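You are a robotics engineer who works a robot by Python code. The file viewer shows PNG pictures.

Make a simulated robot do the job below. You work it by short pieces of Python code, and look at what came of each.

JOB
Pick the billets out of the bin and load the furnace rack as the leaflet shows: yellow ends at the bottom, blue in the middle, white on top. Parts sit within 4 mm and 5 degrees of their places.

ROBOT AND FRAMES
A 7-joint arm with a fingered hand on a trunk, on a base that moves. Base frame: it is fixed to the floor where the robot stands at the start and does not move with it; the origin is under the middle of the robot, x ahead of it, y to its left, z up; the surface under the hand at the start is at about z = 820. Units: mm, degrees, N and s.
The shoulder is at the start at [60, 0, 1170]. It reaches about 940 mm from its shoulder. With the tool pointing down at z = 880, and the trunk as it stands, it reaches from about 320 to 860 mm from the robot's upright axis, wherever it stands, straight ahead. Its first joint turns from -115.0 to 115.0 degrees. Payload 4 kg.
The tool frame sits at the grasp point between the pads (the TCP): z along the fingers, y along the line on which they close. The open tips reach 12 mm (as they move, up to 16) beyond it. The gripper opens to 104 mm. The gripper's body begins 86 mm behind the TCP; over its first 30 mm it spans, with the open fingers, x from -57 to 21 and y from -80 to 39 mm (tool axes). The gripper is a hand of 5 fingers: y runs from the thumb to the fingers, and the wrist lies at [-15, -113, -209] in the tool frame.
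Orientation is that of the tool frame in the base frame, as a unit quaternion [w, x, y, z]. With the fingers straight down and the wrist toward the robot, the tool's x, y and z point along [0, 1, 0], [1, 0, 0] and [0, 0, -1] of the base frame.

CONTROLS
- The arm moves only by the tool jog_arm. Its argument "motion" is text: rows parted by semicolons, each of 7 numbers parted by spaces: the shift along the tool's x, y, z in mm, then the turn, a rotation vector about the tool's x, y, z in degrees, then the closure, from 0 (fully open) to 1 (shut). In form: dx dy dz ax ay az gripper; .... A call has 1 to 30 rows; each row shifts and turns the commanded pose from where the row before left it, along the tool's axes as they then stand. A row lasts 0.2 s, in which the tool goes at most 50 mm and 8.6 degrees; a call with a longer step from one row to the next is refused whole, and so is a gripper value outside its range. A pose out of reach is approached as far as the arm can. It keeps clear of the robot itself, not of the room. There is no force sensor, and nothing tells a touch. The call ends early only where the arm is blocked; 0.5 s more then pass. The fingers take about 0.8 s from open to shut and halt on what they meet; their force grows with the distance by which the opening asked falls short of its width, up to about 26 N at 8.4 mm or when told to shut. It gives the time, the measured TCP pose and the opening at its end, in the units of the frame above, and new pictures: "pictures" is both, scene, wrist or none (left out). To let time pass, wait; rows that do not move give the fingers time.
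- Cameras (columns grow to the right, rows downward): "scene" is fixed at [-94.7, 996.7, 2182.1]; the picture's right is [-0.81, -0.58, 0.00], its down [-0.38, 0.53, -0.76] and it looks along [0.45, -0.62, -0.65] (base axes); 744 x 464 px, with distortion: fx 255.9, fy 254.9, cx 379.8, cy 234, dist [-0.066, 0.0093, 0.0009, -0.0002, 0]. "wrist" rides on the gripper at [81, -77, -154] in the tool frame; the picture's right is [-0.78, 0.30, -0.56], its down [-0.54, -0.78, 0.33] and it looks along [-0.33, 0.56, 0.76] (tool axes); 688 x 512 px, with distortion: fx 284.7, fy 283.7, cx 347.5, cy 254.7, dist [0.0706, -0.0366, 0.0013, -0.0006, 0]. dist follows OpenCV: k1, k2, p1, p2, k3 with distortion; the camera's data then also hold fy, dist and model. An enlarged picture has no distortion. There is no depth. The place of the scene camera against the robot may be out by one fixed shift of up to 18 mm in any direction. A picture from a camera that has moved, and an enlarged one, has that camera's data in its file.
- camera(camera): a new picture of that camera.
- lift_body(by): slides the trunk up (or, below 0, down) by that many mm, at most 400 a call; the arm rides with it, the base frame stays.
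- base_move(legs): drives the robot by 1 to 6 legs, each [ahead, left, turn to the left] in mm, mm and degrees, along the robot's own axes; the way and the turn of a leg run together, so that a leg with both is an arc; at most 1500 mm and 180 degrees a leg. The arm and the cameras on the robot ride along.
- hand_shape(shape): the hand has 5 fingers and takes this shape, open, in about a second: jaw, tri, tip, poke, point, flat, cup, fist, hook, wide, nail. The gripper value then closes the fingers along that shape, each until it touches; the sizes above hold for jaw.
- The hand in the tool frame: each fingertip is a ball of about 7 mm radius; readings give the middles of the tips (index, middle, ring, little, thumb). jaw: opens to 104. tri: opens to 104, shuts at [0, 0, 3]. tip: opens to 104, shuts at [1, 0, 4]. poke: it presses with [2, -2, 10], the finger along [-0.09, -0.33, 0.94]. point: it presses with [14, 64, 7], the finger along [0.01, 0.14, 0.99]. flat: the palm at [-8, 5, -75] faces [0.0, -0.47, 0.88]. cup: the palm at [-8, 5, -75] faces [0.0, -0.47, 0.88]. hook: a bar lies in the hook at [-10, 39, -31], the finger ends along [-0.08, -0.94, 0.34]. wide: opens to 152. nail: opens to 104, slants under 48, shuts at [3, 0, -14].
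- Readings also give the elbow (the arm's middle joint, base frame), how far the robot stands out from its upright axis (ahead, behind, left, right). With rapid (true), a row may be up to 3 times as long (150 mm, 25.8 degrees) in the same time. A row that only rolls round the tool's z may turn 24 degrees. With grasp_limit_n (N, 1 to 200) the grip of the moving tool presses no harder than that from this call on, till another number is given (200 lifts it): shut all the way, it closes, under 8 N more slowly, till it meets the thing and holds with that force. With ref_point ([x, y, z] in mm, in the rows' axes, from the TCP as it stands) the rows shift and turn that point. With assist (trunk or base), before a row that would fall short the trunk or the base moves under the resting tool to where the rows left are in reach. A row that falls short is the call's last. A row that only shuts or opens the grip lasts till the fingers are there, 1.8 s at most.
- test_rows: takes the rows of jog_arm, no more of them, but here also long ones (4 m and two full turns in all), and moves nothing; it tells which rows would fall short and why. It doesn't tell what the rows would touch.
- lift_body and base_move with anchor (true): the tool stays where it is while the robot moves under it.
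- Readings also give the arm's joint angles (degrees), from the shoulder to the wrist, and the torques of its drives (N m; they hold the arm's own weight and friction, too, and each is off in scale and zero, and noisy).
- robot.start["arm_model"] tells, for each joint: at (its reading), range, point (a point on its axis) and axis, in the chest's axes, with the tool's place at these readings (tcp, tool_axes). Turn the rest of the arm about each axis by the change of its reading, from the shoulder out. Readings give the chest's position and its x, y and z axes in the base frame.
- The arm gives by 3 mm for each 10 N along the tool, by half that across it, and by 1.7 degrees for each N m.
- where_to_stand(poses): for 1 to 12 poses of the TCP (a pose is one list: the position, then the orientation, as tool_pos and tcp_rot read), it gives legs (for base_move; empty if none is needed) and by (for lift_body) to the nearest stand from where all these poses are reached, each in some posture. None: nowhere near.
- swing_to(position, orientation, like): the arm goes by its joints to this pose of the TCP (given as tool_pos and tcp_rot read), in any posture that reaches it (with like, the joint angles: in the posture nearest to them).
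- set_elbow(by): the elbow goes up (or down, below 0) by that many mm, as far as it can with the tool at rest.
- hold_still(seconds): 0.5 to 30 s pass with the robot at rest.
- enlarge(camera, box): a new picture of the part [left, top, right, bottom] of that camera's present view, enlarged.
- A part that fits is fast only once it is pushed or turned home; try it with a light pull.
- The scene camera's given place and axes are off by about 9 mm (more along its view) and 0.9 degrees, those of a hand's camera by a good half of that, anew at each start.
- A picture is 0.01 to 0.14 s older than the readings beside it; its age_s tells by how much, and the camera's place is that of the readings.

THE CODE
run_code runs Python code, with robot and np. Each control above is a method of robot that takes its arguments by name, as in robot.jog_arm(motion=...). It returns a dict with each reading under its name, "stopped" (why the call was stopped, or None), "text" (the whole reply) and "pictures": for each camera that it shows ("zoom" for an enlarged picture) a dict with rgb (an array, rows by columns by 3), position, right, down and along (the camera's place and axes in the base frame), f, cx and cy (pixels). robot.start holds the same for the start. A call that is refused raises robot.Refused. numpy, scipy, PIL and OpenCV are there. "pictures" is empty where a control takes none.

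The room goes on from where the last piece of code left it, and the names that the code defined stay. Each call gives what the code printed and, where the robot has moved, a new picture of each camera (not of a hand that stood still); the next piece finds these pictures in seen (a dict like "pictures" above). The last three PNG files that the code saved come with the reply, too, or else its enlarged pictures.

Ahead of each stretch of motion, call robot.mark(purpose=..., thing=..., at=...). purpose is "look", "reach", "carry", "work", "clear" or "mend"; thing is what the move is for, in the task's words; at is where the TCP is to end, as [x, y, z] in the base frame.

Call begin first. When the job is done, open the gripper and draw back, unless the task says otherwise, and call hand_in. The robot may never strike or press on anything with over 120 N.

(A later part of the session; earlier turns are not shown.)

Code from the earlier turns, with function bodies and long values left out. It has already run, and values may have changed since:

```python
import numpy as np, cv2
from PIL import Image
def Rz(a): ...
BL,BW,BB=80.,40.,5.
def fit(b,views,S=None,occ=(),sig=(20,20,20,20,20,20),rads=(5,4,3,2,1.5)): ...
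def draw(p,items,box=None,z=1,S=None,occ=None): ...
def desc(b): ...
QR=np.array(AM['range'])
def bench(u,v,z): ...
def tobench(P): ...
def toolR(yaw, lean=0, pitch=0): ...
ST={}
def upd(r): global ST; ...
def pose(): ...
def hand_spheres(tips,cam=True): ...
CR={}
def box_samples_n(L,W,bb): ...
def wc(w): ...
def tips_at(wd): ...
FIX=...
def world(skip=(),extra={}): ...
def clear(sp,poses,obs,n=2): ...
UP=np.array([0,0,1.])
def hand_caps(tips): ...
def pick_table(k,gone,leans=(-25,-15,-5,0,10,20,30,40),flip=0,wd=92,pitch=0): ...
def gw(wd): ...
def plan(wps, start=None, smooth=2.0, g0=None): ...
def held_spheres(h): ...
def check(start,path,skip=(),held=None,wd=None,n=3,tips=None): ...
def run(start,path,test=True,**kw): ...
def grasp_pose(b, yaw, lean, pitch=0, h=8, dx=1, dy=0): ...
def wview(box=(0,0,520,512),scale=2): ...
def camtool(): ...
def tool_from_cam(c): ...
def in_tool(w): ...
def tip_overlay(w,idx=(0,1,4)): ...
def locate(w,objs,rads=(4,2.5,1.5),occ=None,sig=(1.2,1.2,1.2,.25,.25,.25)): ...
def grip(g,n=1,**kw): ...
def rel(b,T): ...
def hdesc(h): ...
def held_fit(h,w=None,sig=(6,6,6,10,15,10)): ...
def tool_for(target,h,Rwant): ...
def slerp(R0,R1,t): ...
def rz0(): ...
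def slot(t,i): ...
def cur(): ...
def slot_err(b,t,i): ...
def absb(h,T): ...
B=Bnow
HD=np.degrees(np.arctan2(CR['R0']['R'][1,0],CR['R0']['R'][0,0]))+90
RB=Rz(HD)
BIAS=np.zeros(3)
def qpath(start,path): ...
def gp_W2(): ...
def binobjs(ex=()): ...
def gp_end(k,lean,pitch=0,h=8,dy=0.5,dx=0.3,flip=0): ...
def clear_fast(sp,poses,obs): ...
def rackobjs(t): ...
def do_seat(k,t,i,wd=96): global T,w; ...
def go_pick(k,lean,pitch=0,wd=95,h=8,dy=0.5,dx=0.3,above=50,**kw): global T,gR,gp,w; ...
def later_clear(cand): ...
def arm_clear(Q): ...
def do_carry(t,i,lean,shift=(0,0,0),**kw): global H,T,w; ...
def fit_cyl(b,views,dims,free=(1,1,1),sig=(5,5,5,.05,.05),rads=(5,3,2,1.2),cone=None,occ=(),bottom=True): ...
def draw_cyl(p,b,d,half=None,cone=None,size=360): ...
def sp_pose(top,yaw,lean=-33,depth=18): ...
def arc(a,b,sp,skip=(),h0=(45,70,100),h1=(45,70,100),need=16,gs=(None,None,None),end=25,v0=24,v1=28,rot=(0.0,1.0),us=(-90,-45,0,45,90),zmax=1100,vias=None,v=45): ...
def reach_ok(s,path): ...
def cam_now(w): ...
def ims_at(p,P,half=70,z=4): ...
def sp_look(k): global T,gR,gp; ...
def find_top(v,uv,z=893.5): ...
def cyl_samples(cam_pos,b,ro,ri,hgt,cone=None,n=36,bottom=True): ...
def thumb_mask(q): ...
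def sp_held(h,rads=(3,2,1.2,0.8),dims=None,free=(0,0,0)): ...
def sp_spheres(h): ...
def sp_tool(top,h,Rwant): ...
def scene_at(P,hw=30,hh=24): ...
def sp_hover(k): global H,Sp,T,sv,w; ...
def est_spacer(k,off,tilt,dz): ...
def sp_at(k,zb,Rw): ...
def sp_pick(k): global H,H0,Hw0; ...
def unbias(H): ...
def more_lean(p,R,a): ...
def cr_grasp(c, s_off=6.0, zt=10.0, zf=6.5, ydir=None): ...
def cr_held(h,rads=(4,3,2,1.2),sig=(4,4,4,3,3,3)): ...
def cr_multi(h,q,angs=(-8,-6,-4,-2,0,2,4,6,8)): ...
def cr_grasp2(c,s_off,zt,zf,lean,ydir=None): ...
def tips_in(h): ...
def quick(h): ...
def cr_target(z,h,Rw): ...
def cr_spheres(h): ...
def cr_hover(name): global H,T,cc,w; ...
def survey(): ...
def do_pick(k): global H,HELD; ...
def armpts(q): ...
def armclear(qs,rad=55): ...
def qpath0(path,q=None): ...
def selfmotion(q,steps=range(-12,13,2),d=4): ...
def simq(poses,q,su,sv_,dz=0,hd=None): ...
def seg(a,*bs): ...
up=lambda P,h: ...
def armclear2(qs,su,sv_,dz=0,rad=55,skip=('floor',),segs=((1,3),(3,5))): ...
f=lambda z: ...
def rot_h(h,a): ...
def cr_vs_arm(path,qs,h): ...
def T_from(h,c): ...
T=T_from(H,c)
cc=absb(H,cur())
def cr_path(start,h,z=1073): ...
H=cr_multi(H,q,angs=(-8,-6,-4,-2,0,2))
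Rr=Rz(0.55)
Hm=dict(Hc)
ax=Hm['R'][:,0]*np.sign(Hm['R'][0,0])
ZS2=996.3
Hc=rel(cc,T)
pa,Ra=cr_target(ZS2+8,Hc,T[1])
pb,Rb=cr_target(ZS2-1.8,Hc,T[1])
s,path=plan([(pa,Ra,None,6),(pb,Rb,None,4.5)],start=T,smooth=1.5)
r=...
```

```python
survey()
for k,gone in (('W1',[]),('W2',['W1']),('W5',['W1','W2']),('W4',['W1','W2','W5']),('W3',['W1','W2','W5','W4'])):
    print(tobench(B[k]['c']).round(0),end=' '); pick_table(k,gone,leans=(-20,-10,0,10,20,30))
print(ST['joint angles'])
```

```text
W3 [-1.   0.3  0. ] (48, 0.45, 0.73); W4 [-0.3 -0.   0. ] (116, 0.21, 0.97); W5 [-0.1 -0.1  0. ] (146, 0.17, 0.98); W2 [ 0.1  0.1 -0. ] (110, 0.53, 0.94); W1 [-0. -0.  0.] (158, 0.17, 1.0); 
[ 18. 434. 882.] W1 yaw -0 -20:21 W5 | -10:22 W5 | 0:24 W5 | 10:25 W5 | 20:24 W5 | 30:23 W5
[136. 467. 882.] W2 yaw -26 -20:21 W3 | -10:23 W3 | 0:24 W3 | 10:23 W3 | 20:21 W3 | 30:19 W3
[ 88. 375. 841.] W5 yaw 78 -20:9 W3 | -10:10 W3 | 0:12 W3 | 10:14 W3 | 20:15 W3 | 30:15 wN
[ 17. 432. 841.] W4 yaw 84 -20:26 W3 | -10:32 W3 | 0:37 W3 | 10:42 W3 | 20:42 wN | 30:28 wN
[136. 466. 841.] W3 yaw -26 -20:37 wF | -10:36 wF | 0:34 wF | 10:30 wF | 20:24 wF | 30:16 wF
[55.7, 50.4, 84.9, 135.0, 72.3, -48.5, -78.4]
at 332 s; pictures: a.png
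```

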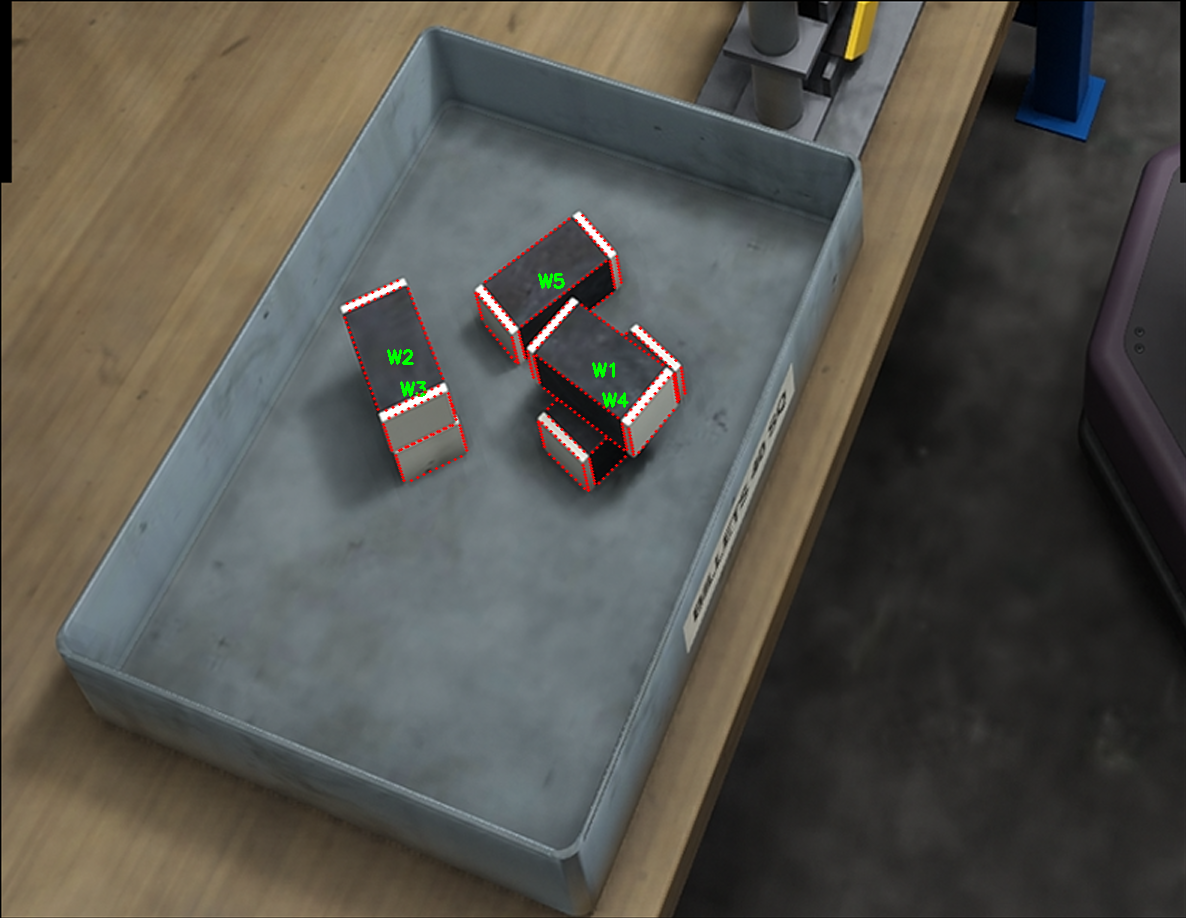

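```python
order=['W1','W2','W3','W4','W5']; qnow=np.array(ST['joint angles'],float)
def sim_whites(su,sv_,lp=-20,verbose=True,q0=None):
    q=qnow if q0 is None else q0; a=(T[0]+RB@np.array([su+432,sv_+107,0]),T[1]); a=up(a,0); worst=[]
    for i,k in enumerate(order):
        g=gp_end(k,lp,0,8); h=rel(B[k],g); pl=tool_for(slot(2,i),h,toolR(HD,lp+45))
        mid=(bench(20,260,1090),slerp(pl[1],g[1],.5))
        for n,bs in ((k,[up(a,55),mid,up(g,90),g]),(' ->%d'%i,[up(g,110),mid,up(pl,55),pl])):
            qs=simq(seg(a,*bs),q,su,sv_); st=np.abs(np.diff(np.vstack([q[:7],qs[:,:7]]),axis=0)).max(); q=qs[-1]; a=bs[-1]
            print('  ',n,q.round(0).astype(int).tolist(),'step %.0f'%st,'err %.1f'%qs[:,7].max(),min(armclear2(qs,su,sv_,skip=('floor',*order))))
for st_ in ((-432,-107),(-432,50),(-440,180)):
    print(st_); sim_whites(*st_)
```

```text
(-432, -107)
   W1 [-33, 76, 54, 74, 71, -67, -40, 0] step 13 err 0.0 (99, None, [-239, -324, 1412])
    ->0 [-6, 47, 64, 105, 94, -86, -88, 0] step 6 err 0.0 (99, None, [-134, -89, 1427])
   W2 [-54, 94, 52, 10, 85, -76, -59, 0] step 14 err 0.0 (99, None, [-169, 174, 1146])
    ->1 [7, 41, 67, 115, 93, -80, -89, 0] step 14 err 0.0 (99, None, [-164, 172, 1156])
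   W3 [-59, 102, 53, 2, 86, -73, -64, 46] step 14 err 46.2 (72, 'wN', [-198, 186, 1102])
    ->2 [22, 36, 70, 124, 91, -72, -91, 0] step 14 err 18.9 (91, 'C2e1', [-191, 184, 1113])
   W4 [-12, 102, 86, 61, 99, -42, -172, 6] step 12 err 6.3 (-20, 'C2t-15', [-38, -39, 1100])
    ->3 [45, 47, 86, 130, 80, -79, -98, 0] step 11 err 4.7 (-12, 'C2t-15', [-37, -40, 1101])
   W5 [-5, 106, 93, 60, 94, -47, -172, 11] step 14 err 11.5 (-20, 'C2t-13', [-38, -81, 1076])
    ->4 [62, 64, 95, 134, 70, -86, -111, 0] step 13 err 9.9 (-14, 'C2t-13', [-37, -83, 1078])
(-432, 50)
   W1 [-11, 69, 54, 104, 60, -65, -28, 0] step 14 err 0.0 (99, None, [-238, -167, 1412])
    ->0 [26, 36, 72, 125, 90, -71, -92, 0] step 9 err 0.0 (99, None, [-221, -46, 1472])
   W2 [-23, 75, 49, 71, 78, -72, -33, 0] step 9 err 0.0 (99, None, [-222, -39, 1475])
    ->1 [43, 30, 74, 131, 87, -60, -97, 0] step 10 err 0.0 (99, None, [-277, -66, 1488])
   W3 [-25, 79, 46, 69, 77, -69, -30, 0] step 11 err 0.0 (99, None, [-280, -61, 1491])
    ->2 [59, 23, 73, 134, 83, -45, -102, 0] step 14 err 0.0 (99, None, [-341, -46, 1507])
   W4 [15, 102, 81, 86, 97, -43, -172, 8] step 11 err 7.8 (-20, 'C2t-15', [-42, -37, 1099])
    ->3 [80, 62, 95, 134, 68, -72, -123, 0] step 9 err 6.3 (-13, 'C2t-15', [-43, -39, 1097])
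   W5 [21, 111, 93, 80, 91, -53, -172, 19] step 13 err 18.9 (-36, 'C2t-14', [-67, -67, 1048])
    ->4 [89, 84, 102, 131, 61, -81, -145, 0] step 11 err 17.4 (-28, 'C2t-14', [-66, -68, 1051])
(-440, 180)
   W1 [11, 68, 57, 121, 47, -64, -29, 0] step 12 err 0.0 (99, None, [-264, -26, 1430])
    ->0 [58, 32, 79, 133, 81, -55, -103, 0] step 12 err 0.0 (99, None, [-318, 20, 1477])
   W2 [-5, 68, 49, 92, 71, -67, -27, 0] step 11 err 0.0 (99, None, [-322, 37, 1486])
    ->1 [72, 27, 75, 133, 77, -41, -109, 0] step 12 err 0.0 (99, None, [-364, 50, 1497])
   W3 [-8, 72, 44, 90, 69, -64, -23, 0] step 13 err 0.0 (99, None, [-368, 74, 1505])
    ->2 [77, 23, 64, 130, 73, -26, -114, 0] step 14 err 0.0 (99, None, [-383, 105, 1514])
   W4 [35, 115, 91, 95, 90, -59, -172, 27] step 22 err 27.0 (-46, 'postL', [-122, -6, 1026])
    ->3 [93, 93, 105, 125, 59, -82, -159, 0] step 7 err 25.5 (-38, 'C2t15', [-121, -6, 1028])
   W5 [37, 119, 100, 85, 90, -66, -172, 40] step 9 err 39.6 (-56, 'C2t14', [-136, -7, 1005])
    ->4 [98, 96, 107, 117, 61, -77, -172, 0] step 8 err 37.9 (-52, 'C2t14', [-134, -8, 1010])
at 332 s; pictures: none, as the robot has not moved
```

```python
sp=hand_spheres(tips_at(96)); hh=dict(B['W1'])
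for i in (0,2,4):
  for lp,lq in ((-20,25),(-10,35),(10,-35),(20,-25),(28,-17)):
    g=gp_end('W1',lp,0,8 if lp<0 else 10); h=rel(B['W1'],g); pl=tool_for(slot(2,i),h,toolR(HD,lq)); ps_=[up(pl,z) for z in(0,15,35)]
    nb=lambda j:{'n':{**slot(2,j),'half':np.array([BL,BW,BW])/2}}
    print(i,lq,'rack',clear(sp,ps_,world(skip=order),1)[0][:2],'left',clear(sp,ps_,nb(i-1),1)[0][0] if i>0 else None,'right',clear(sp,ps_,nb(i+1),1)[0][0] if i<4 else None)
def sim_seq(su,sv_,jobs,q0=None,verbose=False,dz=0):
    q=qnow if q0 is None else q0; a=(T[0]+RB@np.array([su+432,sv_+107,dz]),T[1]); res=[]
    for k,i,lp,lq,fl in jobs:
        g=gp_end(k,lp,0,8,flip=fl); h=rel(B[k],g); pl=tool_for(slot(2,i),h,toolR(HD,lq))
        m1=(bench(20,260,1090),slerp(a[1],g[1],.5)); m2=(bench(20,260,1090),slerp(pl[1],g[1],.5))
        for n,bs in ((k,[up(a,55),m1,up(g,90),g]),(' ->%d'%i,[up(g,110),m2,up(pl,55),pl])):
            qs=simq(seg(a,*bs),q,su,sv_,dz); st=np.abs(np.diff(np.vstack([q[:7],qs[:,:7]]),axis=0)).max(); q=qs[-1]; a=bs[-1]
            mg=np.minimum(qs[:,:7]-QR[:,0],QR[:,1]-qs[:,:7]).min(); ac=min(armclear2(qs[::2],su,sv_,dz,skip=('floor',*order))+armclear2(qs[-1:],su,sv_,dz,skip=('floor',*order)))
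            res.append((mg,st,ac[0]))
            if verbose: print('  ',n,q.round(0).astype(int).tolist(),'step %.0f'%st,'margin %.0f'%mg,ac)
    res=np.array(res); return res[:,0].min().round(),res[:,1].max().round(),res[:,2].min()
J1=[('W1',0,-20,25,0),('W4',1,20,-25,0),('W5',2,20,-25,0),('W2',3,-20,25,0),('W3',4,-20,25,0)]
J2=[('W1',0,20,-25,0),('W2',1,-20,25,0),('W3',2,-20,25,0),('W4',3,20,-25,0),('W5',4,20,-25,0)]
for st_ in ((-432,20),(-440,80),(-450,150)):
    for J in (J1,J2): print(st_,sim_seq(*st_,J))
```

```text
0 25 rack (23.3, 'C2t-15') left None right 36.8
0 35 rack (22.1, 'C2t-15') left None right 38.7
0 -35 rack (17.5, 'C2t-14') left None right -12.9
0 -25 rack (24.4, 'C2t-14') left None right -2.4
0 -17 rack (25.3, 'C2t-14') left None right 6.6
2 25 rack (23.5, 'C2t-13') left 26.2 right 36.8
2 35 rack (22.2, 'C2t-13') left 21.0 right 38.7
2 -35 rack (17.5, 'C2t-12') left 41.0 right -12.9
2 -25 rack (24.4, 'C2t-12') left 39.0 right -2.4
2 -17 rack (25.3, 'C2t-12') left 37.3 right 6.6
4 25 rack (23.5, 'C2t-11') left 26.2 right None
4 35 rack (22.2, 'C2t-11') left 21.0 right None
4 -35 rack (15.1, 'postR') left 41.0 right None
4 -25 rack (24.3, 'C2t-10') left 39.0 right None
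4 -17 rack (25.2, 'C2t-10') left 37.3 right None
(-432, 20) (np.float64(15.0), np.float64(22.0), np.float64(25.0))
(-432, 20) (np.float64(0.0), np.float64(19.0), np.float64(30.0))
(-440, 80) (np.float64(13.0), np.float64(27.0), np.float64(27.0))
(-440, 80) (np.float64(0.0), np.float64(22.0), np.float64(32.0))
(-450, 150) (np.float64(0.0), np.float64(54.0), np.float64(29.0))
(-450, 150) (np.float64(0.0), np.float64(26.0), np.float64(14.0))
at 332 s; pictures: none, as the robot has not moved
```

```python
J3=[('W1',0,-20,25,0),('W4',1,22,-23,0),('W2',2,-20,25,0),('W3',3,-20,25,0),('W5',4,22,-23,0)]
J4=[('W1',0,-20,25,0),('W2',4,-20,25,0),('W4',1,22,-23,0),('W5',2,22,-23,0),('W3',3,-20,25,0)]
J5=[('W2',0,-20,25,0),('W1',4,-20,25,0),('W4',1,22,-23,0),('W5',2,22,-23,0),('W3',3,-20,25,0)]
for J in (J1,J4):
    print(sim_seq(-432,40,J,verbose=True))
for st_,dz in (((-432,40),60),((-432,40),110)):
    print(st_,dz,sim_seq(*st_,J1,dz=dz),sim_seq(*st_,J4,dz=dz))
pick_table('W5',['W1','W4'],leans=(10,20,25,30)); pick_table('W5',['W1','W4','W2'],leans=(10,20,25,30));pick_table('W4',['W1'],leans=(10,20,25,30))
```

```text
W1 [-12, 70, 55, 103, 60, -66, -29, 0] step 11 margin 17 (99, None, [-233, -165, 1420])
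    ->0 [24, 37, 73, 124, 90, -73, -91, 0] step 9 margin 28 (99, None, [-208, -55, 1465])
   W4 [-5, 77, 57, 102, 45, -44, -119, 0] step 7 margin 28 (63, 'postL', [-33, 65, 1249])
    ->1 [85, 59, 90, 134, 92, -28, -113, 0] step 10 margin 18 (72, 'postL', [-35, 64, 1260])
   W5 [2, 74, 53, 98, 47, -37, -120, 0] step 11 margin 19 (26, 'postL', [-37, 28, 1267])
    ->2 [95, 63, 89, 129, 111, -30, -142, 0] step 12 margin 15 (33, 'postL', [-40, 27, 1277])
   W2 [-28, 73, 42, 68, 85, -69, -33, 0] step 26 margin 15 (99, None, [-407, -272, 1330])
    ->3 [61, 15, 59, 134, 78, -28, -104, 0] step 17 margin 17 (99, None, [-373, 38, 1522])
   W3 [-28, 78, 43, 66, 80, -68, -30, 0] step 17 margin 17 (99, None, [-376, 45, 1522])
    ->4 [74, 18, 58, 131, 71, -20, -110, 0] step 21 margin 17 (99, None, [-374, 42, 1522])
(np.float64(15.0), np.float64(26.0), np.float64(26.0))
   W1 [-12, 70, 55, 103, 60, -66, -29, 0] step 11 margin 17 (99, None, [-233, -165, 1420])
    ->0 [24, 37, 73, 124, 90, -73, -91, 0] step 9 margin 28 (99, None, [-208, -55, 1465])
   W2 [-24, 76, 50, 68, 78, -73, -33, 0] step 9 margin 28 (99, None, [-208, -48, 1468])
    ->4 [90, 42, 83, 131, 72, -44, -125, 0] step 12 margin 17 (99, None, [-393, -180, 1444])
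   W4 [-8, 74, 53, 102, 44, -43, -113, 0] step 12 margin 16 (72, 'C2e1', [-41, 85, 1270])
    ->1 [84, 45, 85, 134, 99, -17, -114, 0] step 12 margin 18 (81, 'C2e1', [-44, 83, 1281])
   W5 [-2, 71, 48, 99, 45, -36, -113, 0] step 14 margin 19 (32, 'postL', [-44, 52, 1289])
    ->2 [95, 54, 86, 129, 118, -23, -146, 0] step 15 margin 15 (39, 'postL', [-48, 51, 1299])
   W3 [-29, 77, 39, 66, 83, -66, -30, 0] step 32 margin 15 (99, None, [-402, -245, 1374])
    ->3 [55, 13, 52, 134, 78, -25, -103, 0] step 18 margin 17 (99, None, [-373, 37, 1522])
(np.float64(15.0), np.float64(32.0), np.float64(32.0))
(-432, 40) 60 (np.float64(0.0), np.float64(49.0), np.float64(28.0)) (np.float64(0.0), np.float64(46.0), np.float64(32.0))
(-432, 40) 110 (np.float64(15.0), np.float64(19.0), np.float64(29.0)) (np.float64(15.0), np.float64(18.0), np.float64(32.0))
W5 yaw 78 10:11 W2 | 20:13 W2 | 25:15 W2 | 30:15 wN
W5 yaw 78 10:14 W3 | 20:15 W3 | 25:16 W3 | 30:15 wN
W4 yaw 84 10:38 W2 | 20:42 wN | 25:35 wN | 30:28 wN
at 332 s; pictures: none, as the robot has not moved
```

```python
su,sv_=-432,40
here=tobench(np.r_[ST['robot x, y, heading'][:2],0]); D=np.array([su-here[0],sv_-here[1],0]); print(here,D)
gp,gR=gp_end('W1',-20,0,8)
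pre=(np.r_[gp[:2],1072]-RB@D,gR)
s,path=plan([(T[0]+UP*58,T[1],gw(88),26),(bench(8,110,1085),slerp(T[1],gR,.4),gw(95),45),(pre[0],gR,gw(95),45)],start=T)
print(len(path),check(s,path,wd=84,n=4),reach_ok(s,path))
sp=hand_spheres(tips_at(95)); print('base move',clear(sp,[(pre[0]+RB@D*t,gR) for t in np.linspace(0,1,10)],world(),2))
robot.mark(purpose='reach',thing='white billet',at=gp.tolist())
r=run(s,path)
hd=ST['robot x, y, heading'][2]; d=Rz(-hd)@(RB@D)
r=upd(robot.base_move(legs=[[float(d[0]),float(d[1]),0.0]])); print(r['stopped'],r['robot x, y, heading'],r['tool_pos'],r['time_s'],tobench(np.r_[r['robot x, y, heading'][:2],0]))
stand=tuple(r['robot x, y, heading'])
s,path=plan([(gp+UP*52,gR,None,34)],start=(pose()[0]+BIAS,pose()[1])); r=run(s,path)
w=wview(); T=locate(w,binobjs()); k='W1'
b,q=fit(B[k],[wc(w)],S=box_samples_n(BL,BW,BB),occ=[v for j,v in binobjs().items() if j!=k]+[FIX[j] for j in('wN','wF','wR','wL')],sig=(3,3,.3,.2,.2,3),rads=(3,2,1.5))
print(k,'refit moved',(b['c']-B[k]['c']).round(1),q); Image.fromarray(draw(wc(w),binobjs())).save('b.png')
print('clear',clear(hand_spheres(tips_at(95)),[(gp+UP*z,gR) for z in (0,10,20,35)],world(skip=('floor','table')),4))
```

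```text
[-431.98 -107.51    0.  ] [ -0.02 147.51   0.  ]
11 [(3.8, 'C2t-12', 0, [-27.0, 28.0, -32.0]), (11.9, 'C2u-13', 0, [8.0, 48.0, -6.0]), (12.0, 'C2t12', 0, [-0.0, -40.0, -30.0]), (12.1, 'C2r-1', 0, [8.0, 49.0, 3.0])] True
base move [(58.4, 'postL', np.int64(0), [-44.0, 16.0, -39.0]), (64.9, 'C2t-15', np.int64(0), [-44.0, 28.0, -38.0])]
t=335.6 rows=11 stopped=None pos=[ 507.2  418.4 1073.1] err=[ 0.4 -0.1  1.1] [-0.2 -0.3  0.1] deg width=95.3 q=[-4, 49, 71, 102, 85, -69, -49]
None [141.9, 53.9, 16.3] [463.8, 563.4, 1072.5] 336.8 [-436.22   38.43    0.  ]
t=338.5 rows=6 stopped=None pos=[464.9 557.2 944.2] err=[ 0.4 -2.6  0.2] [0.1 0.2 0.1] deg width=95.3 q=[-10, 61, 59, 105, 68, -66, -34]
locate n=458 med=0.36 in=0.86 dv=[ 0.94 -0.11 -1.06 -0.01  0.09 -0.16] tool-reading=[-0.02  0.54  0.1 ] [-0.09 -0.02  0.06]
W1 refit moved [-0.2  0.1  0.4] (84, 0.33, 0.87)
clear [(3.1, 'W1', np.int64(0), [-0.0, -51.0, -18.0]), (19.4, 'W5', np.int64(0), [-10.0, 56.0, 4.0]), (33.5, 'wN', np.int64(0), [-0.0, -56.0, -2.0]), (36.9, 'W4', np.int64(0), [-0.0, -55.0, 2.0])]
at 339 s; pictures: scene, wrist, b.png
```

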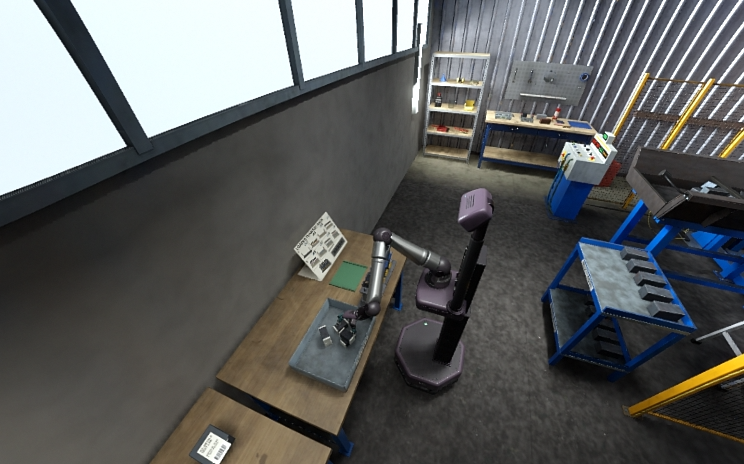

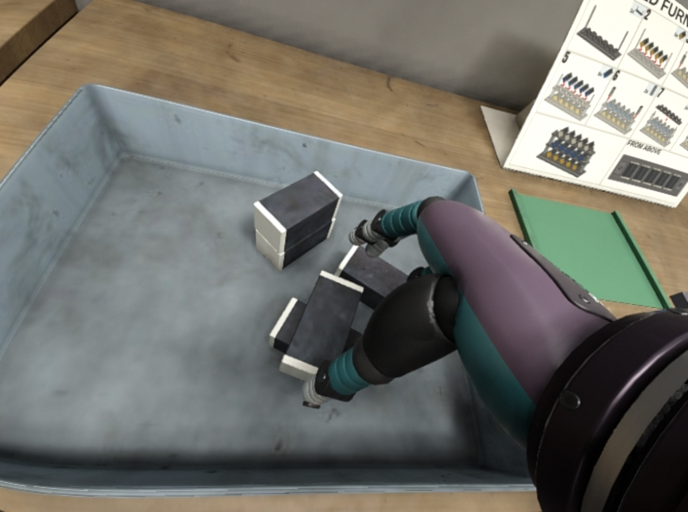

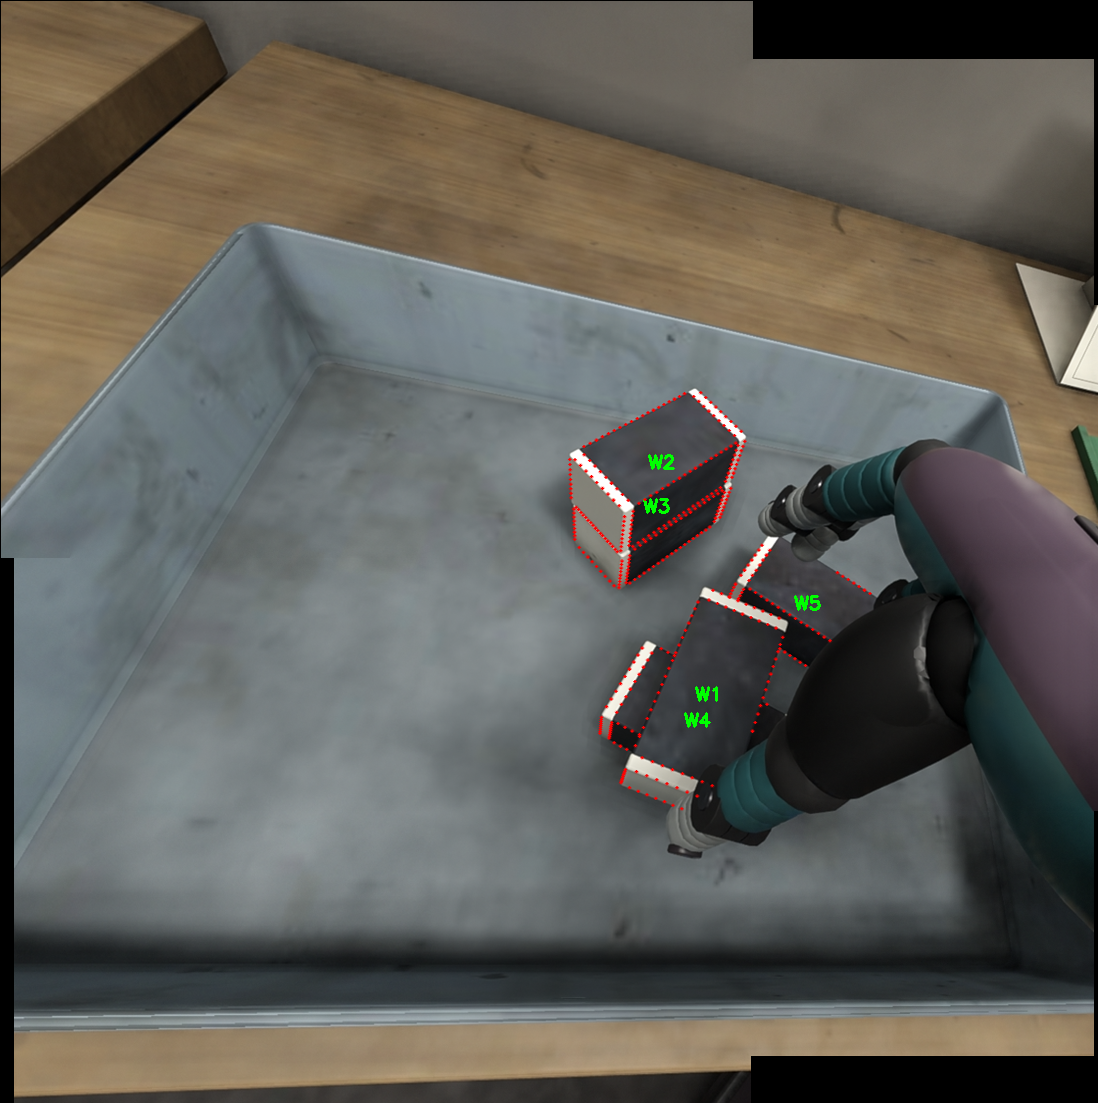

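```python
ok=do_pick('W1')
if ok: do_carry(2,0,25,v0=22,h0=(60,100,140),h1=(40,60,80),zmax=1150)
print(armclear([ST['joint angles']]))
```

```text
t=340.0 rows=5 stopped=None pos=[464.5 560.9 892.4] err=[-0.   1.1  0.4] [ 0.4 -0.2  0. ] deg width=95.3 q=[-13, 67, 54, 104, 61, -65, -28]
grip t=341.8 73.2 [[9.2, 42.0, 3.6], [-9.3, 42.0, 4.7], [-25.1, -6.7, -62.3], [-36.5, -6.3, -67.9], [0.1, -45.8, 2.8]] [464.0, 560.8, 892.2] None
tips before [9.5, 56.3, 3.8] [-8.1, 55.0, 3.6] [0.0, -55.6, 3.5]
held c=[-0.2 -0.8 10.9] axis off x -0.2 z -0.1 deg, roll -20.0 (72, 0.35, 1.0)
ok True
arc [[18.0, 431.0, 952.0], [4.0, 265.0, 1100.0], [4.0, 161.0, 1100.0], [0.0, 150.0, 1085.0]] clear 21 C2t15 rows 13
t=344.9 rows=13 stopped=None pos=[ 528.7  285.8 1070. ] err=[0.4 0.2 0.5] [ 0.1 -0.  -0. ] deg width=73.9 q=[29, 32, 78, 123, 95, -72, -97]
[[9.2, 42.0, 3.6], [-7.9, 41.7, 4.3], [-24.8, -4.3, -65.1], [-36.7, -5.9, -70.2], [1.9, -46.0, 2.2]]
held c=[ 1.2 -0.8 12.1] axis off x -1.4 z -0.1 deg, roll -19.2 (75, 0.2, 0.97)
locate n=891 med=0.44 in=0.80 dv=[-1.54  0.78  0.91  0.05  0.04 -0.03] tool-reading=[-0.1   0.65 -2.84] [ 0.02 -0.04 -0.09]
to go [ -0.46  -1.37 -21.08] [-0.84  0.63  1.23] clear at seat [(23.7, 'C2t-15', np.int64(0), [8.0, 55.0, 3.0]), (28.9, 'C2t15', np.int64(0), [-0.0, -56.0, 2.0])]
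[(139, 'C2t15', [-208, -52, 1462], [-114, 223, 1267])]
at 345 s; pictures: scene, wrist, b.png, a.png
```

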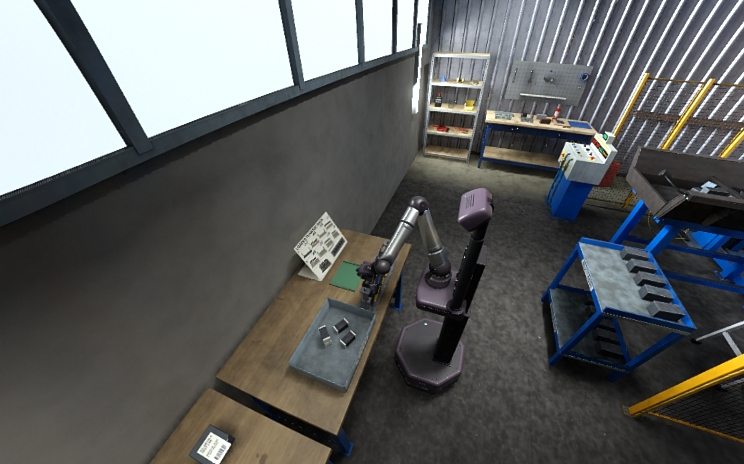

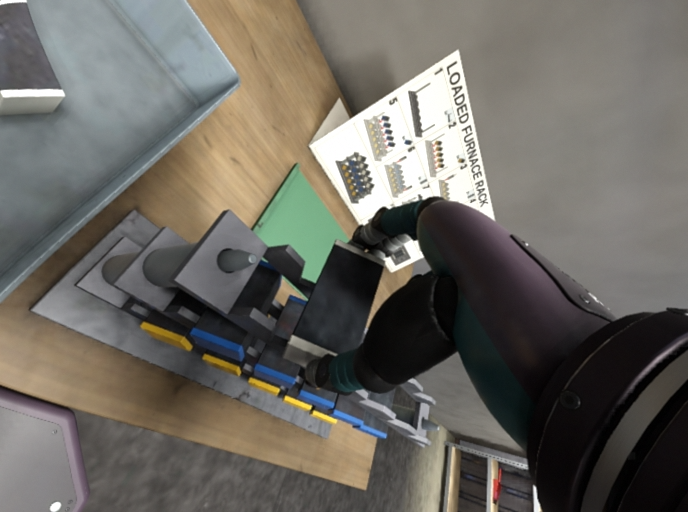

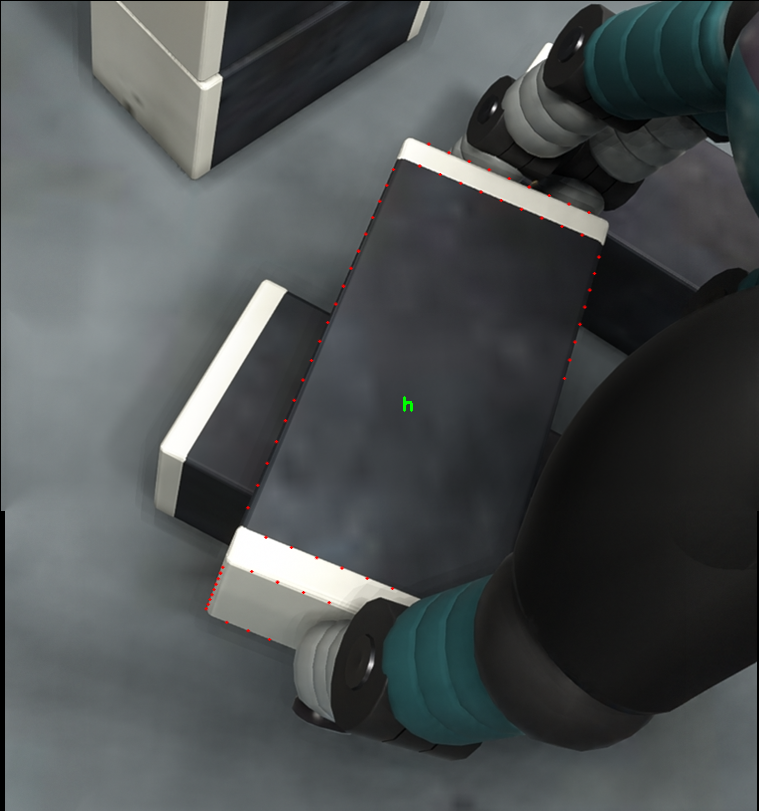

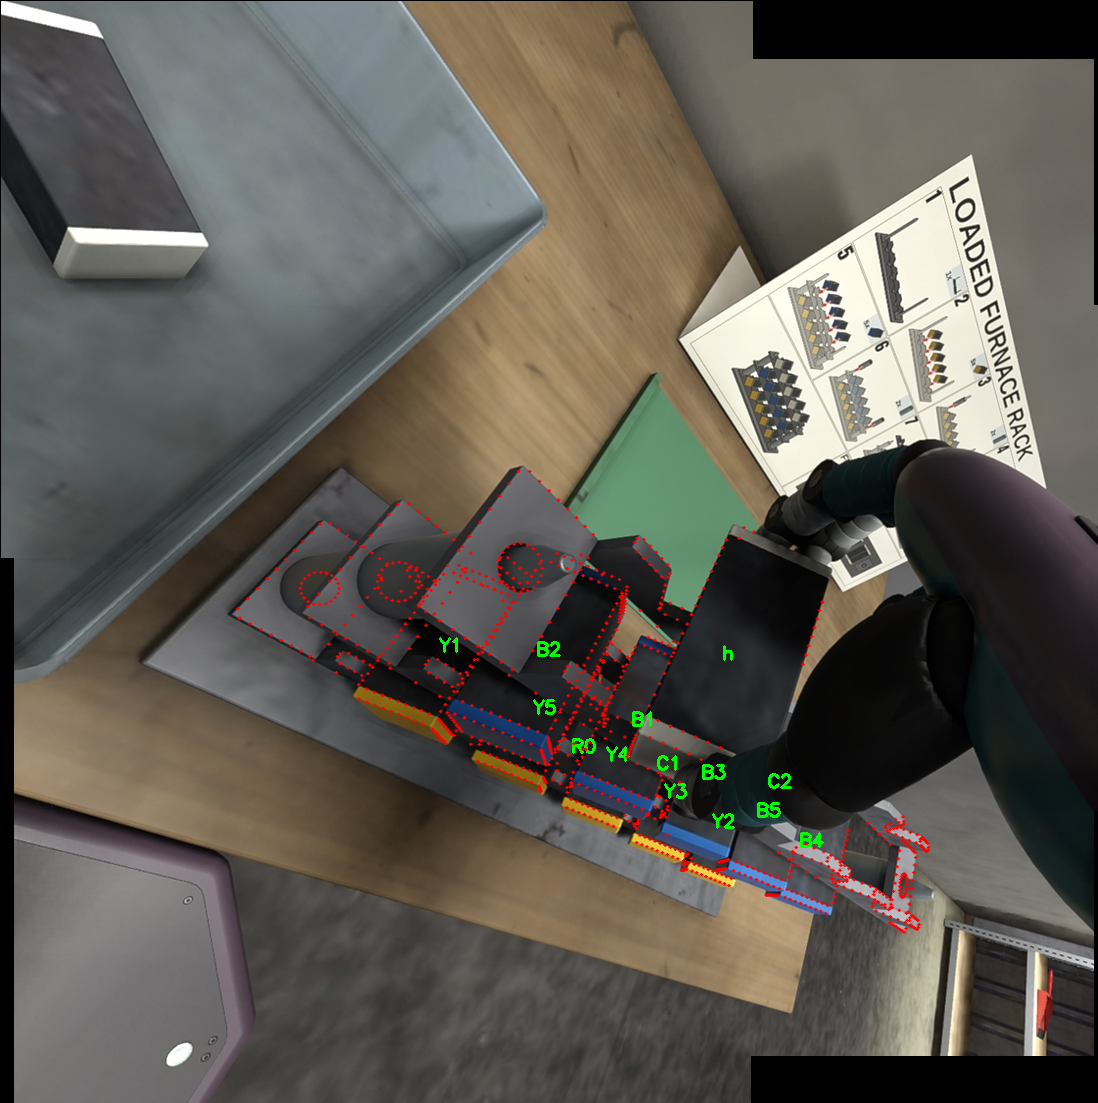

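```python
do_seat('W1',2,0); survey()
def preview(k,lean,h=8,above=55,**kw):
    g=gp_end(k,lean,0,h); kw.setdefault('h1',(above+15,above+45,above+80,above+120)); kw.setdefault('h0',(50,75,100))
    s,path=arc(T,g,hand_spheres(tips_at(96)),gs=(None,gw(95),gw(95)),end=above,v0=28,v1=32,zmax=1150,**kw)
    qs=qpath0(path+[(g[0]+UP*25,g[1],0),(*g,0)]); print(reach_ok(s,path),qs[-1].round(0),'step',np.abs(np.diff(qs,axis=0)).max().round(),'margin',np.minimum(qs[:,:7]-QR[:,0],QR[:,1]-qs[:,:7]).min().round(),min(armclear(qs)))
preview('W4',22,10)
```

```text
t=346.1 rows=4 stopped=None pos=[ 529.   284.2 1048.2] err=[ 0.4 -0.8  3.1] [ 0.2 -0.2 -0.1] deg width=73.9 q=[26, 35, 74, 125, 92, -72, -94]
grip t=347.8 96.4 [[9.2, 54.2, 4.4], [-7.5, 55.9, 4.1], [-25.2, -7.1, -56.1], [-36.1, -7.9, -62.3], [-0.1, -57.2, 1.8]] [529.3, 282.9, 1047.0] None
locate n=738 med=0.54 in=0.80 dv=[-1.   -0.29  0.65 -0.02 -0.07  0.07] tool-reading=[-1.53  1.93 -1.92] [0.1  0.15 0.02]
held c=[ 0.5 -1.  11.1] axis off x -1.4 z -0.1 deg, roll -19.2 (73, 0.26, 0.97)
SEATED W1 off (u,v,z)=[-0.9 -0.2  0.2] turn=[ 0.1 -0.1 -0.1]
W3 [-0.8  0.1  0. ] (49, 0.44, 0.65); W4 [-0.1 -0.   0. ] (160, 0.16, 0.99); W5 [-0.  -0.1 -0. ] (159, 0.16, 0.98); W2 [ 0.1  0.1 -0. ] (110, 0.53, 0.94); 
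arc [[-0.0, 149.0, 1095.0], [2.0, 160.0, 1100.0], [2.0, 265.0, 1100.0], [12.0, 434.0, 923.0]] clear 17 W1 rows 13
True [  -6.   75.   56.  102.   44.  -45. -116.    0.] step 7.0 margin 28.0 (43, 'wN', [-38, 76, 1259], [-91, 354, 1053])
at 348 s; pictures: scene, wrist, a.png
```

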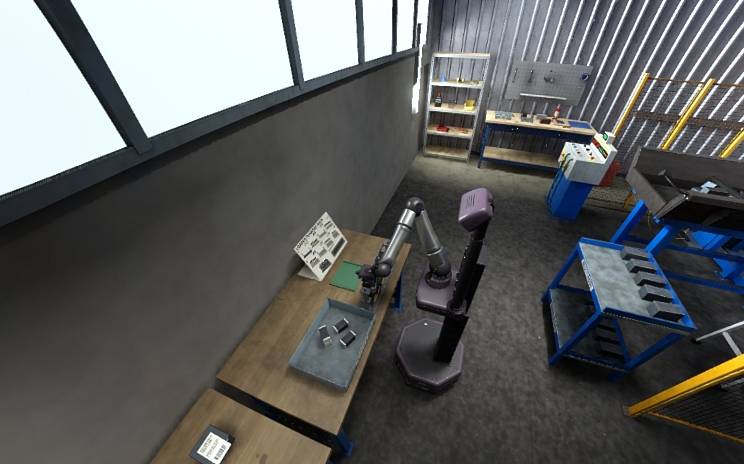

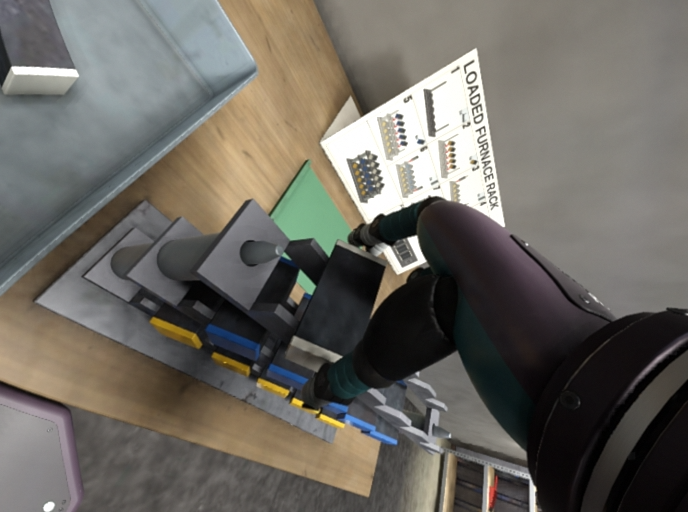

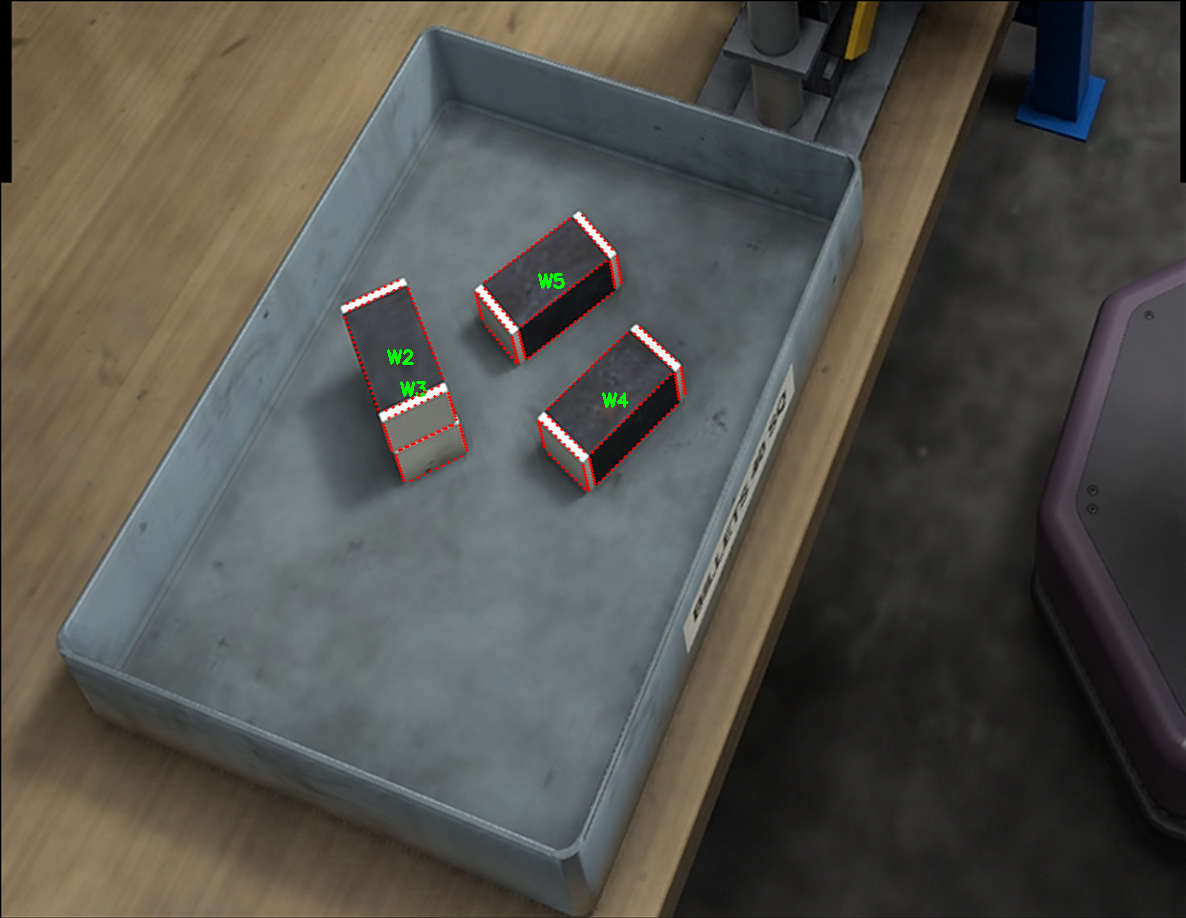

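```python
go_pick('W4',22,h=10,above=55,zmax=1150)
print(armclear([ST['joint angles']]))
```

```text
arc [[-0.0, 149.0, 1095.0], [2.0, 160.0, 1100.0], [2.0, 265.0, 1100.0], [12.0, 434.0, 923.0]] clear 17 W1 rows 13
[(3.6, 'W1', 0, [-0.0, -53.0, -13.0]), (24.3, 'C2t-15', 0, [8.0, 55.0, 3.0]), (30.8, 'C2t15', 0, [-0.0, -56.0, 2.0])]
t=350.9 rows=13 stopped=None pos=[457.3 561.2 910.4] err=[-0.7 -0.7  2.1] [-0.1 -0.3  0.3] deg width=96.9 q=[-4, 66, 60, 106, 54, -44, -121]
locate n=358 med=0.49 in=0.79 dv=[-0.76  1.45 -0.77  0.06 -0.12 -0.02] tool-reading=[-0.39 -2.69 -0.89] [-0.08  0.19  0.02]
W4 refit moved [ 0.1  0.  -0. ] (160, 0.33, 0.99)
clear [(3.5, 'W4', np.int64(0), [-0.0, -53.0, -13.0]), (39.5, 'wN', np.int64(0), [0.0, -22.0, -74.0]), (43.0, 'W3', np.int64(0), [-10.0, 56.0, 4.0]), (43.3, 'W2', np.int64(3), [-10.0, 56.0, 4.0])]
[(100, 'wN', [-52, 65, 1306], [-92, 353, 1111])]
at 351 s; pictures: scene, wrist, b.png
```

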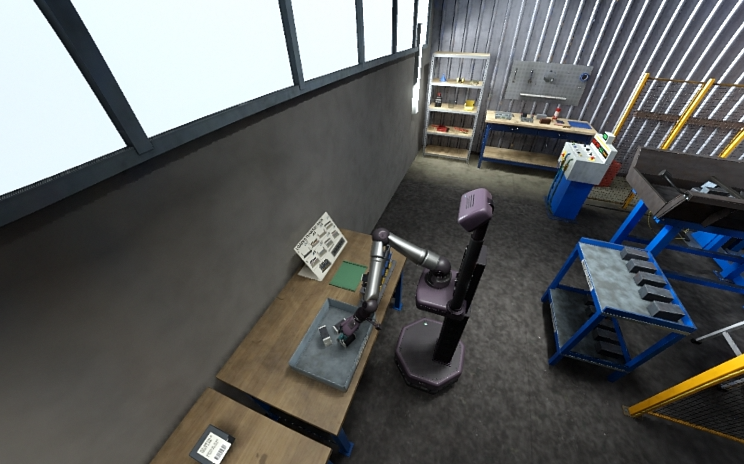

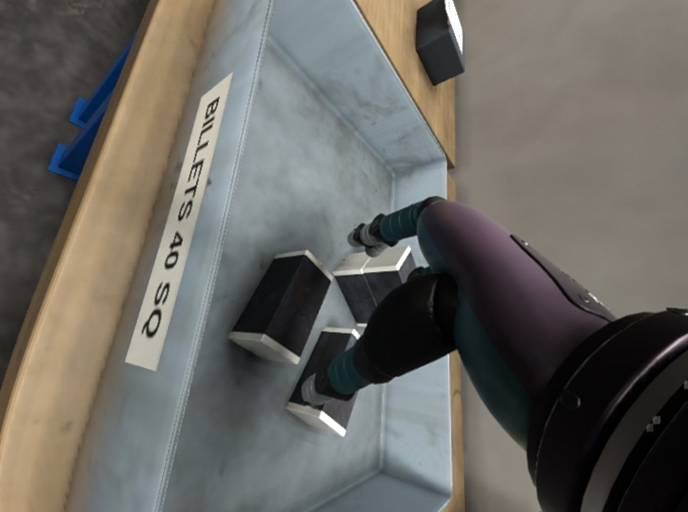

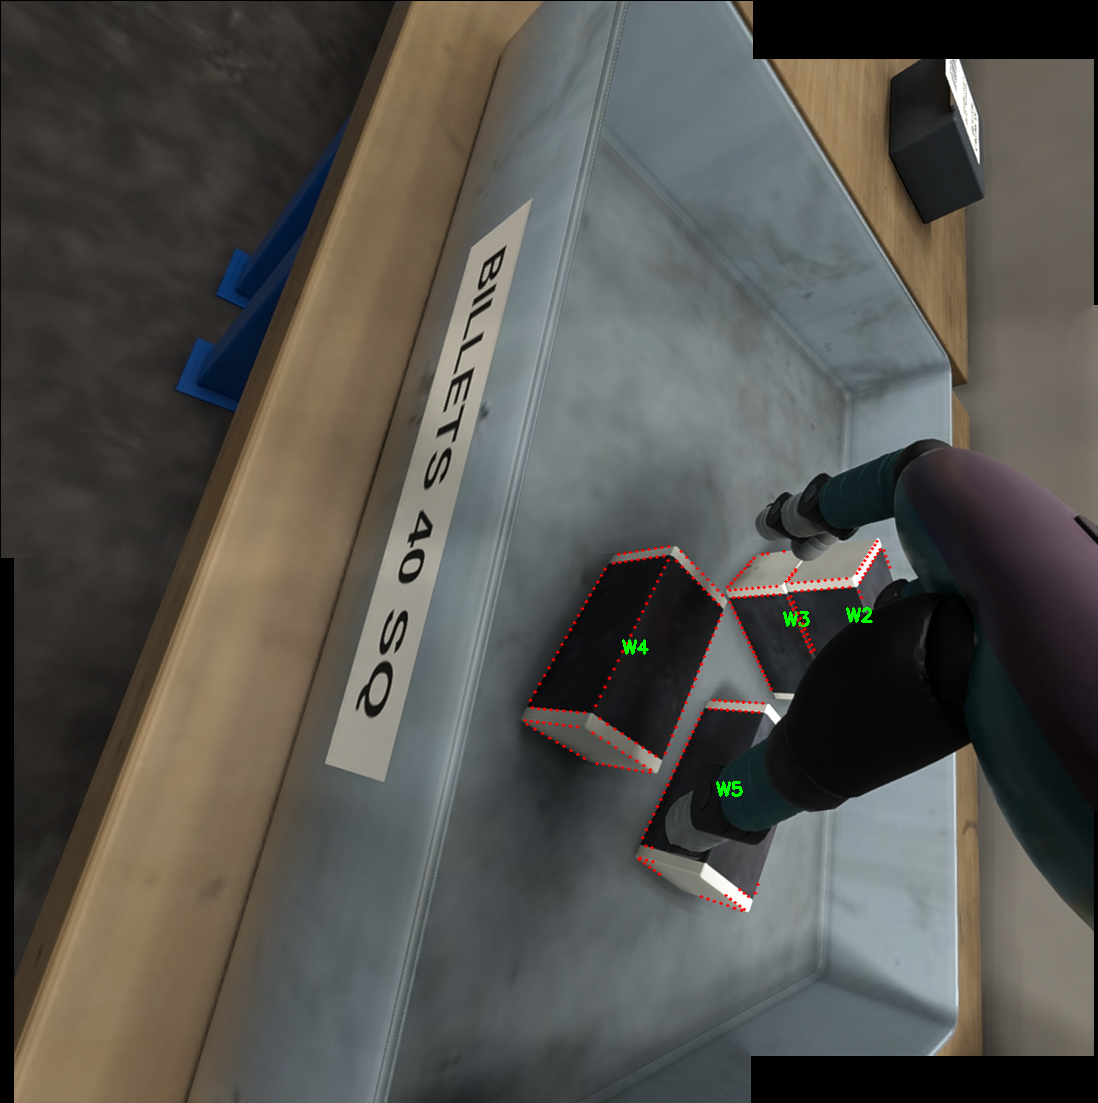

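```python
ok=do_pick('W4')
if ok: do_carry(2,1,-23,v0=20,h0=(90,130,170),h1=(45,70,95),zmax=1150,need=18)
print(armclear([ST['joint angles']]))
```

```text
t=352.2 rows=5 stopped=None pos=[458.8 563.5 854.4] err=[0.8 1.6 1.1] [ 0.1  0.  -0.5] deg width=96.9 q=[-6, 75, 56, 103, 44, -45, -116]
grip t=353.7 89.4 [[8.4, 48.9, 5.8], [-8.3, 42.9, 4.2], [-24.8, -7.5, -58.1], [-35.9, -7.6, -64.2], [0.3, -47.3, 5.4]] [458.5, 563.4, 854.6] None
tips before [9.2, 54.2, 4.4] [-7.5, 55.9, 4.1] [-0.1, -56.3, 2.6]
held c=[-0.3 -0.  13. ] axis off x 0.1 z 0.1 deg, roll 21.7 (79, 0.41, 1.0)
ok True
arc [[13.0, 435.0, 944.0], [5.0, 265.0, 1125.0], [5.0, 145.0, 1125.0], [-0.0, 68.0, 1117.0]] clear 20 W1 rows 19
t=358.8 rows=19 stopped=None pos=[ 551.7  207.6 1072.5] err=[0.5 0.4 0.8] [-0.   0.   0.1] deg width=86.8 q=[87, 63, 100, 132, 97, -38, -116]
[[8.3, 44.9, 6.0], [-8.3, 42.9, 4.2], [-25.5, -4.2, -65.6], [-37.0, -4.3, -71.0], [0.8, -45.1, 4.9]]
held c=[-2.1  0.4 14.8] axis off x -0.0 z 1.7 deg, roll 17.5 (113, 0.36, 0.88)
locate n=843 med=0.47 in=0.80 dv=[-0.09  0.97 -0.37 -0.02 -0.04 -0.05] tool-reading=[-0.81  0.22 -1.73] [0.06 0.02 0.14]
to go [ -0.72  -0.79 -22.02] [ 4.17 -1.48 -0.75] clear at seat [(24.7, 'C2t-13', np.int64(0), [-10.0, 56.0, 4.0]), (29.8, 'C2t13', np.int64(0), [-0.0, -56.0, 2.0])]
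[(130, 'C2t12', [-355, -273, 1329], [-114, -30, 1258])]
at 359 s; pictures: scene, wrist, b.png, a.png
```

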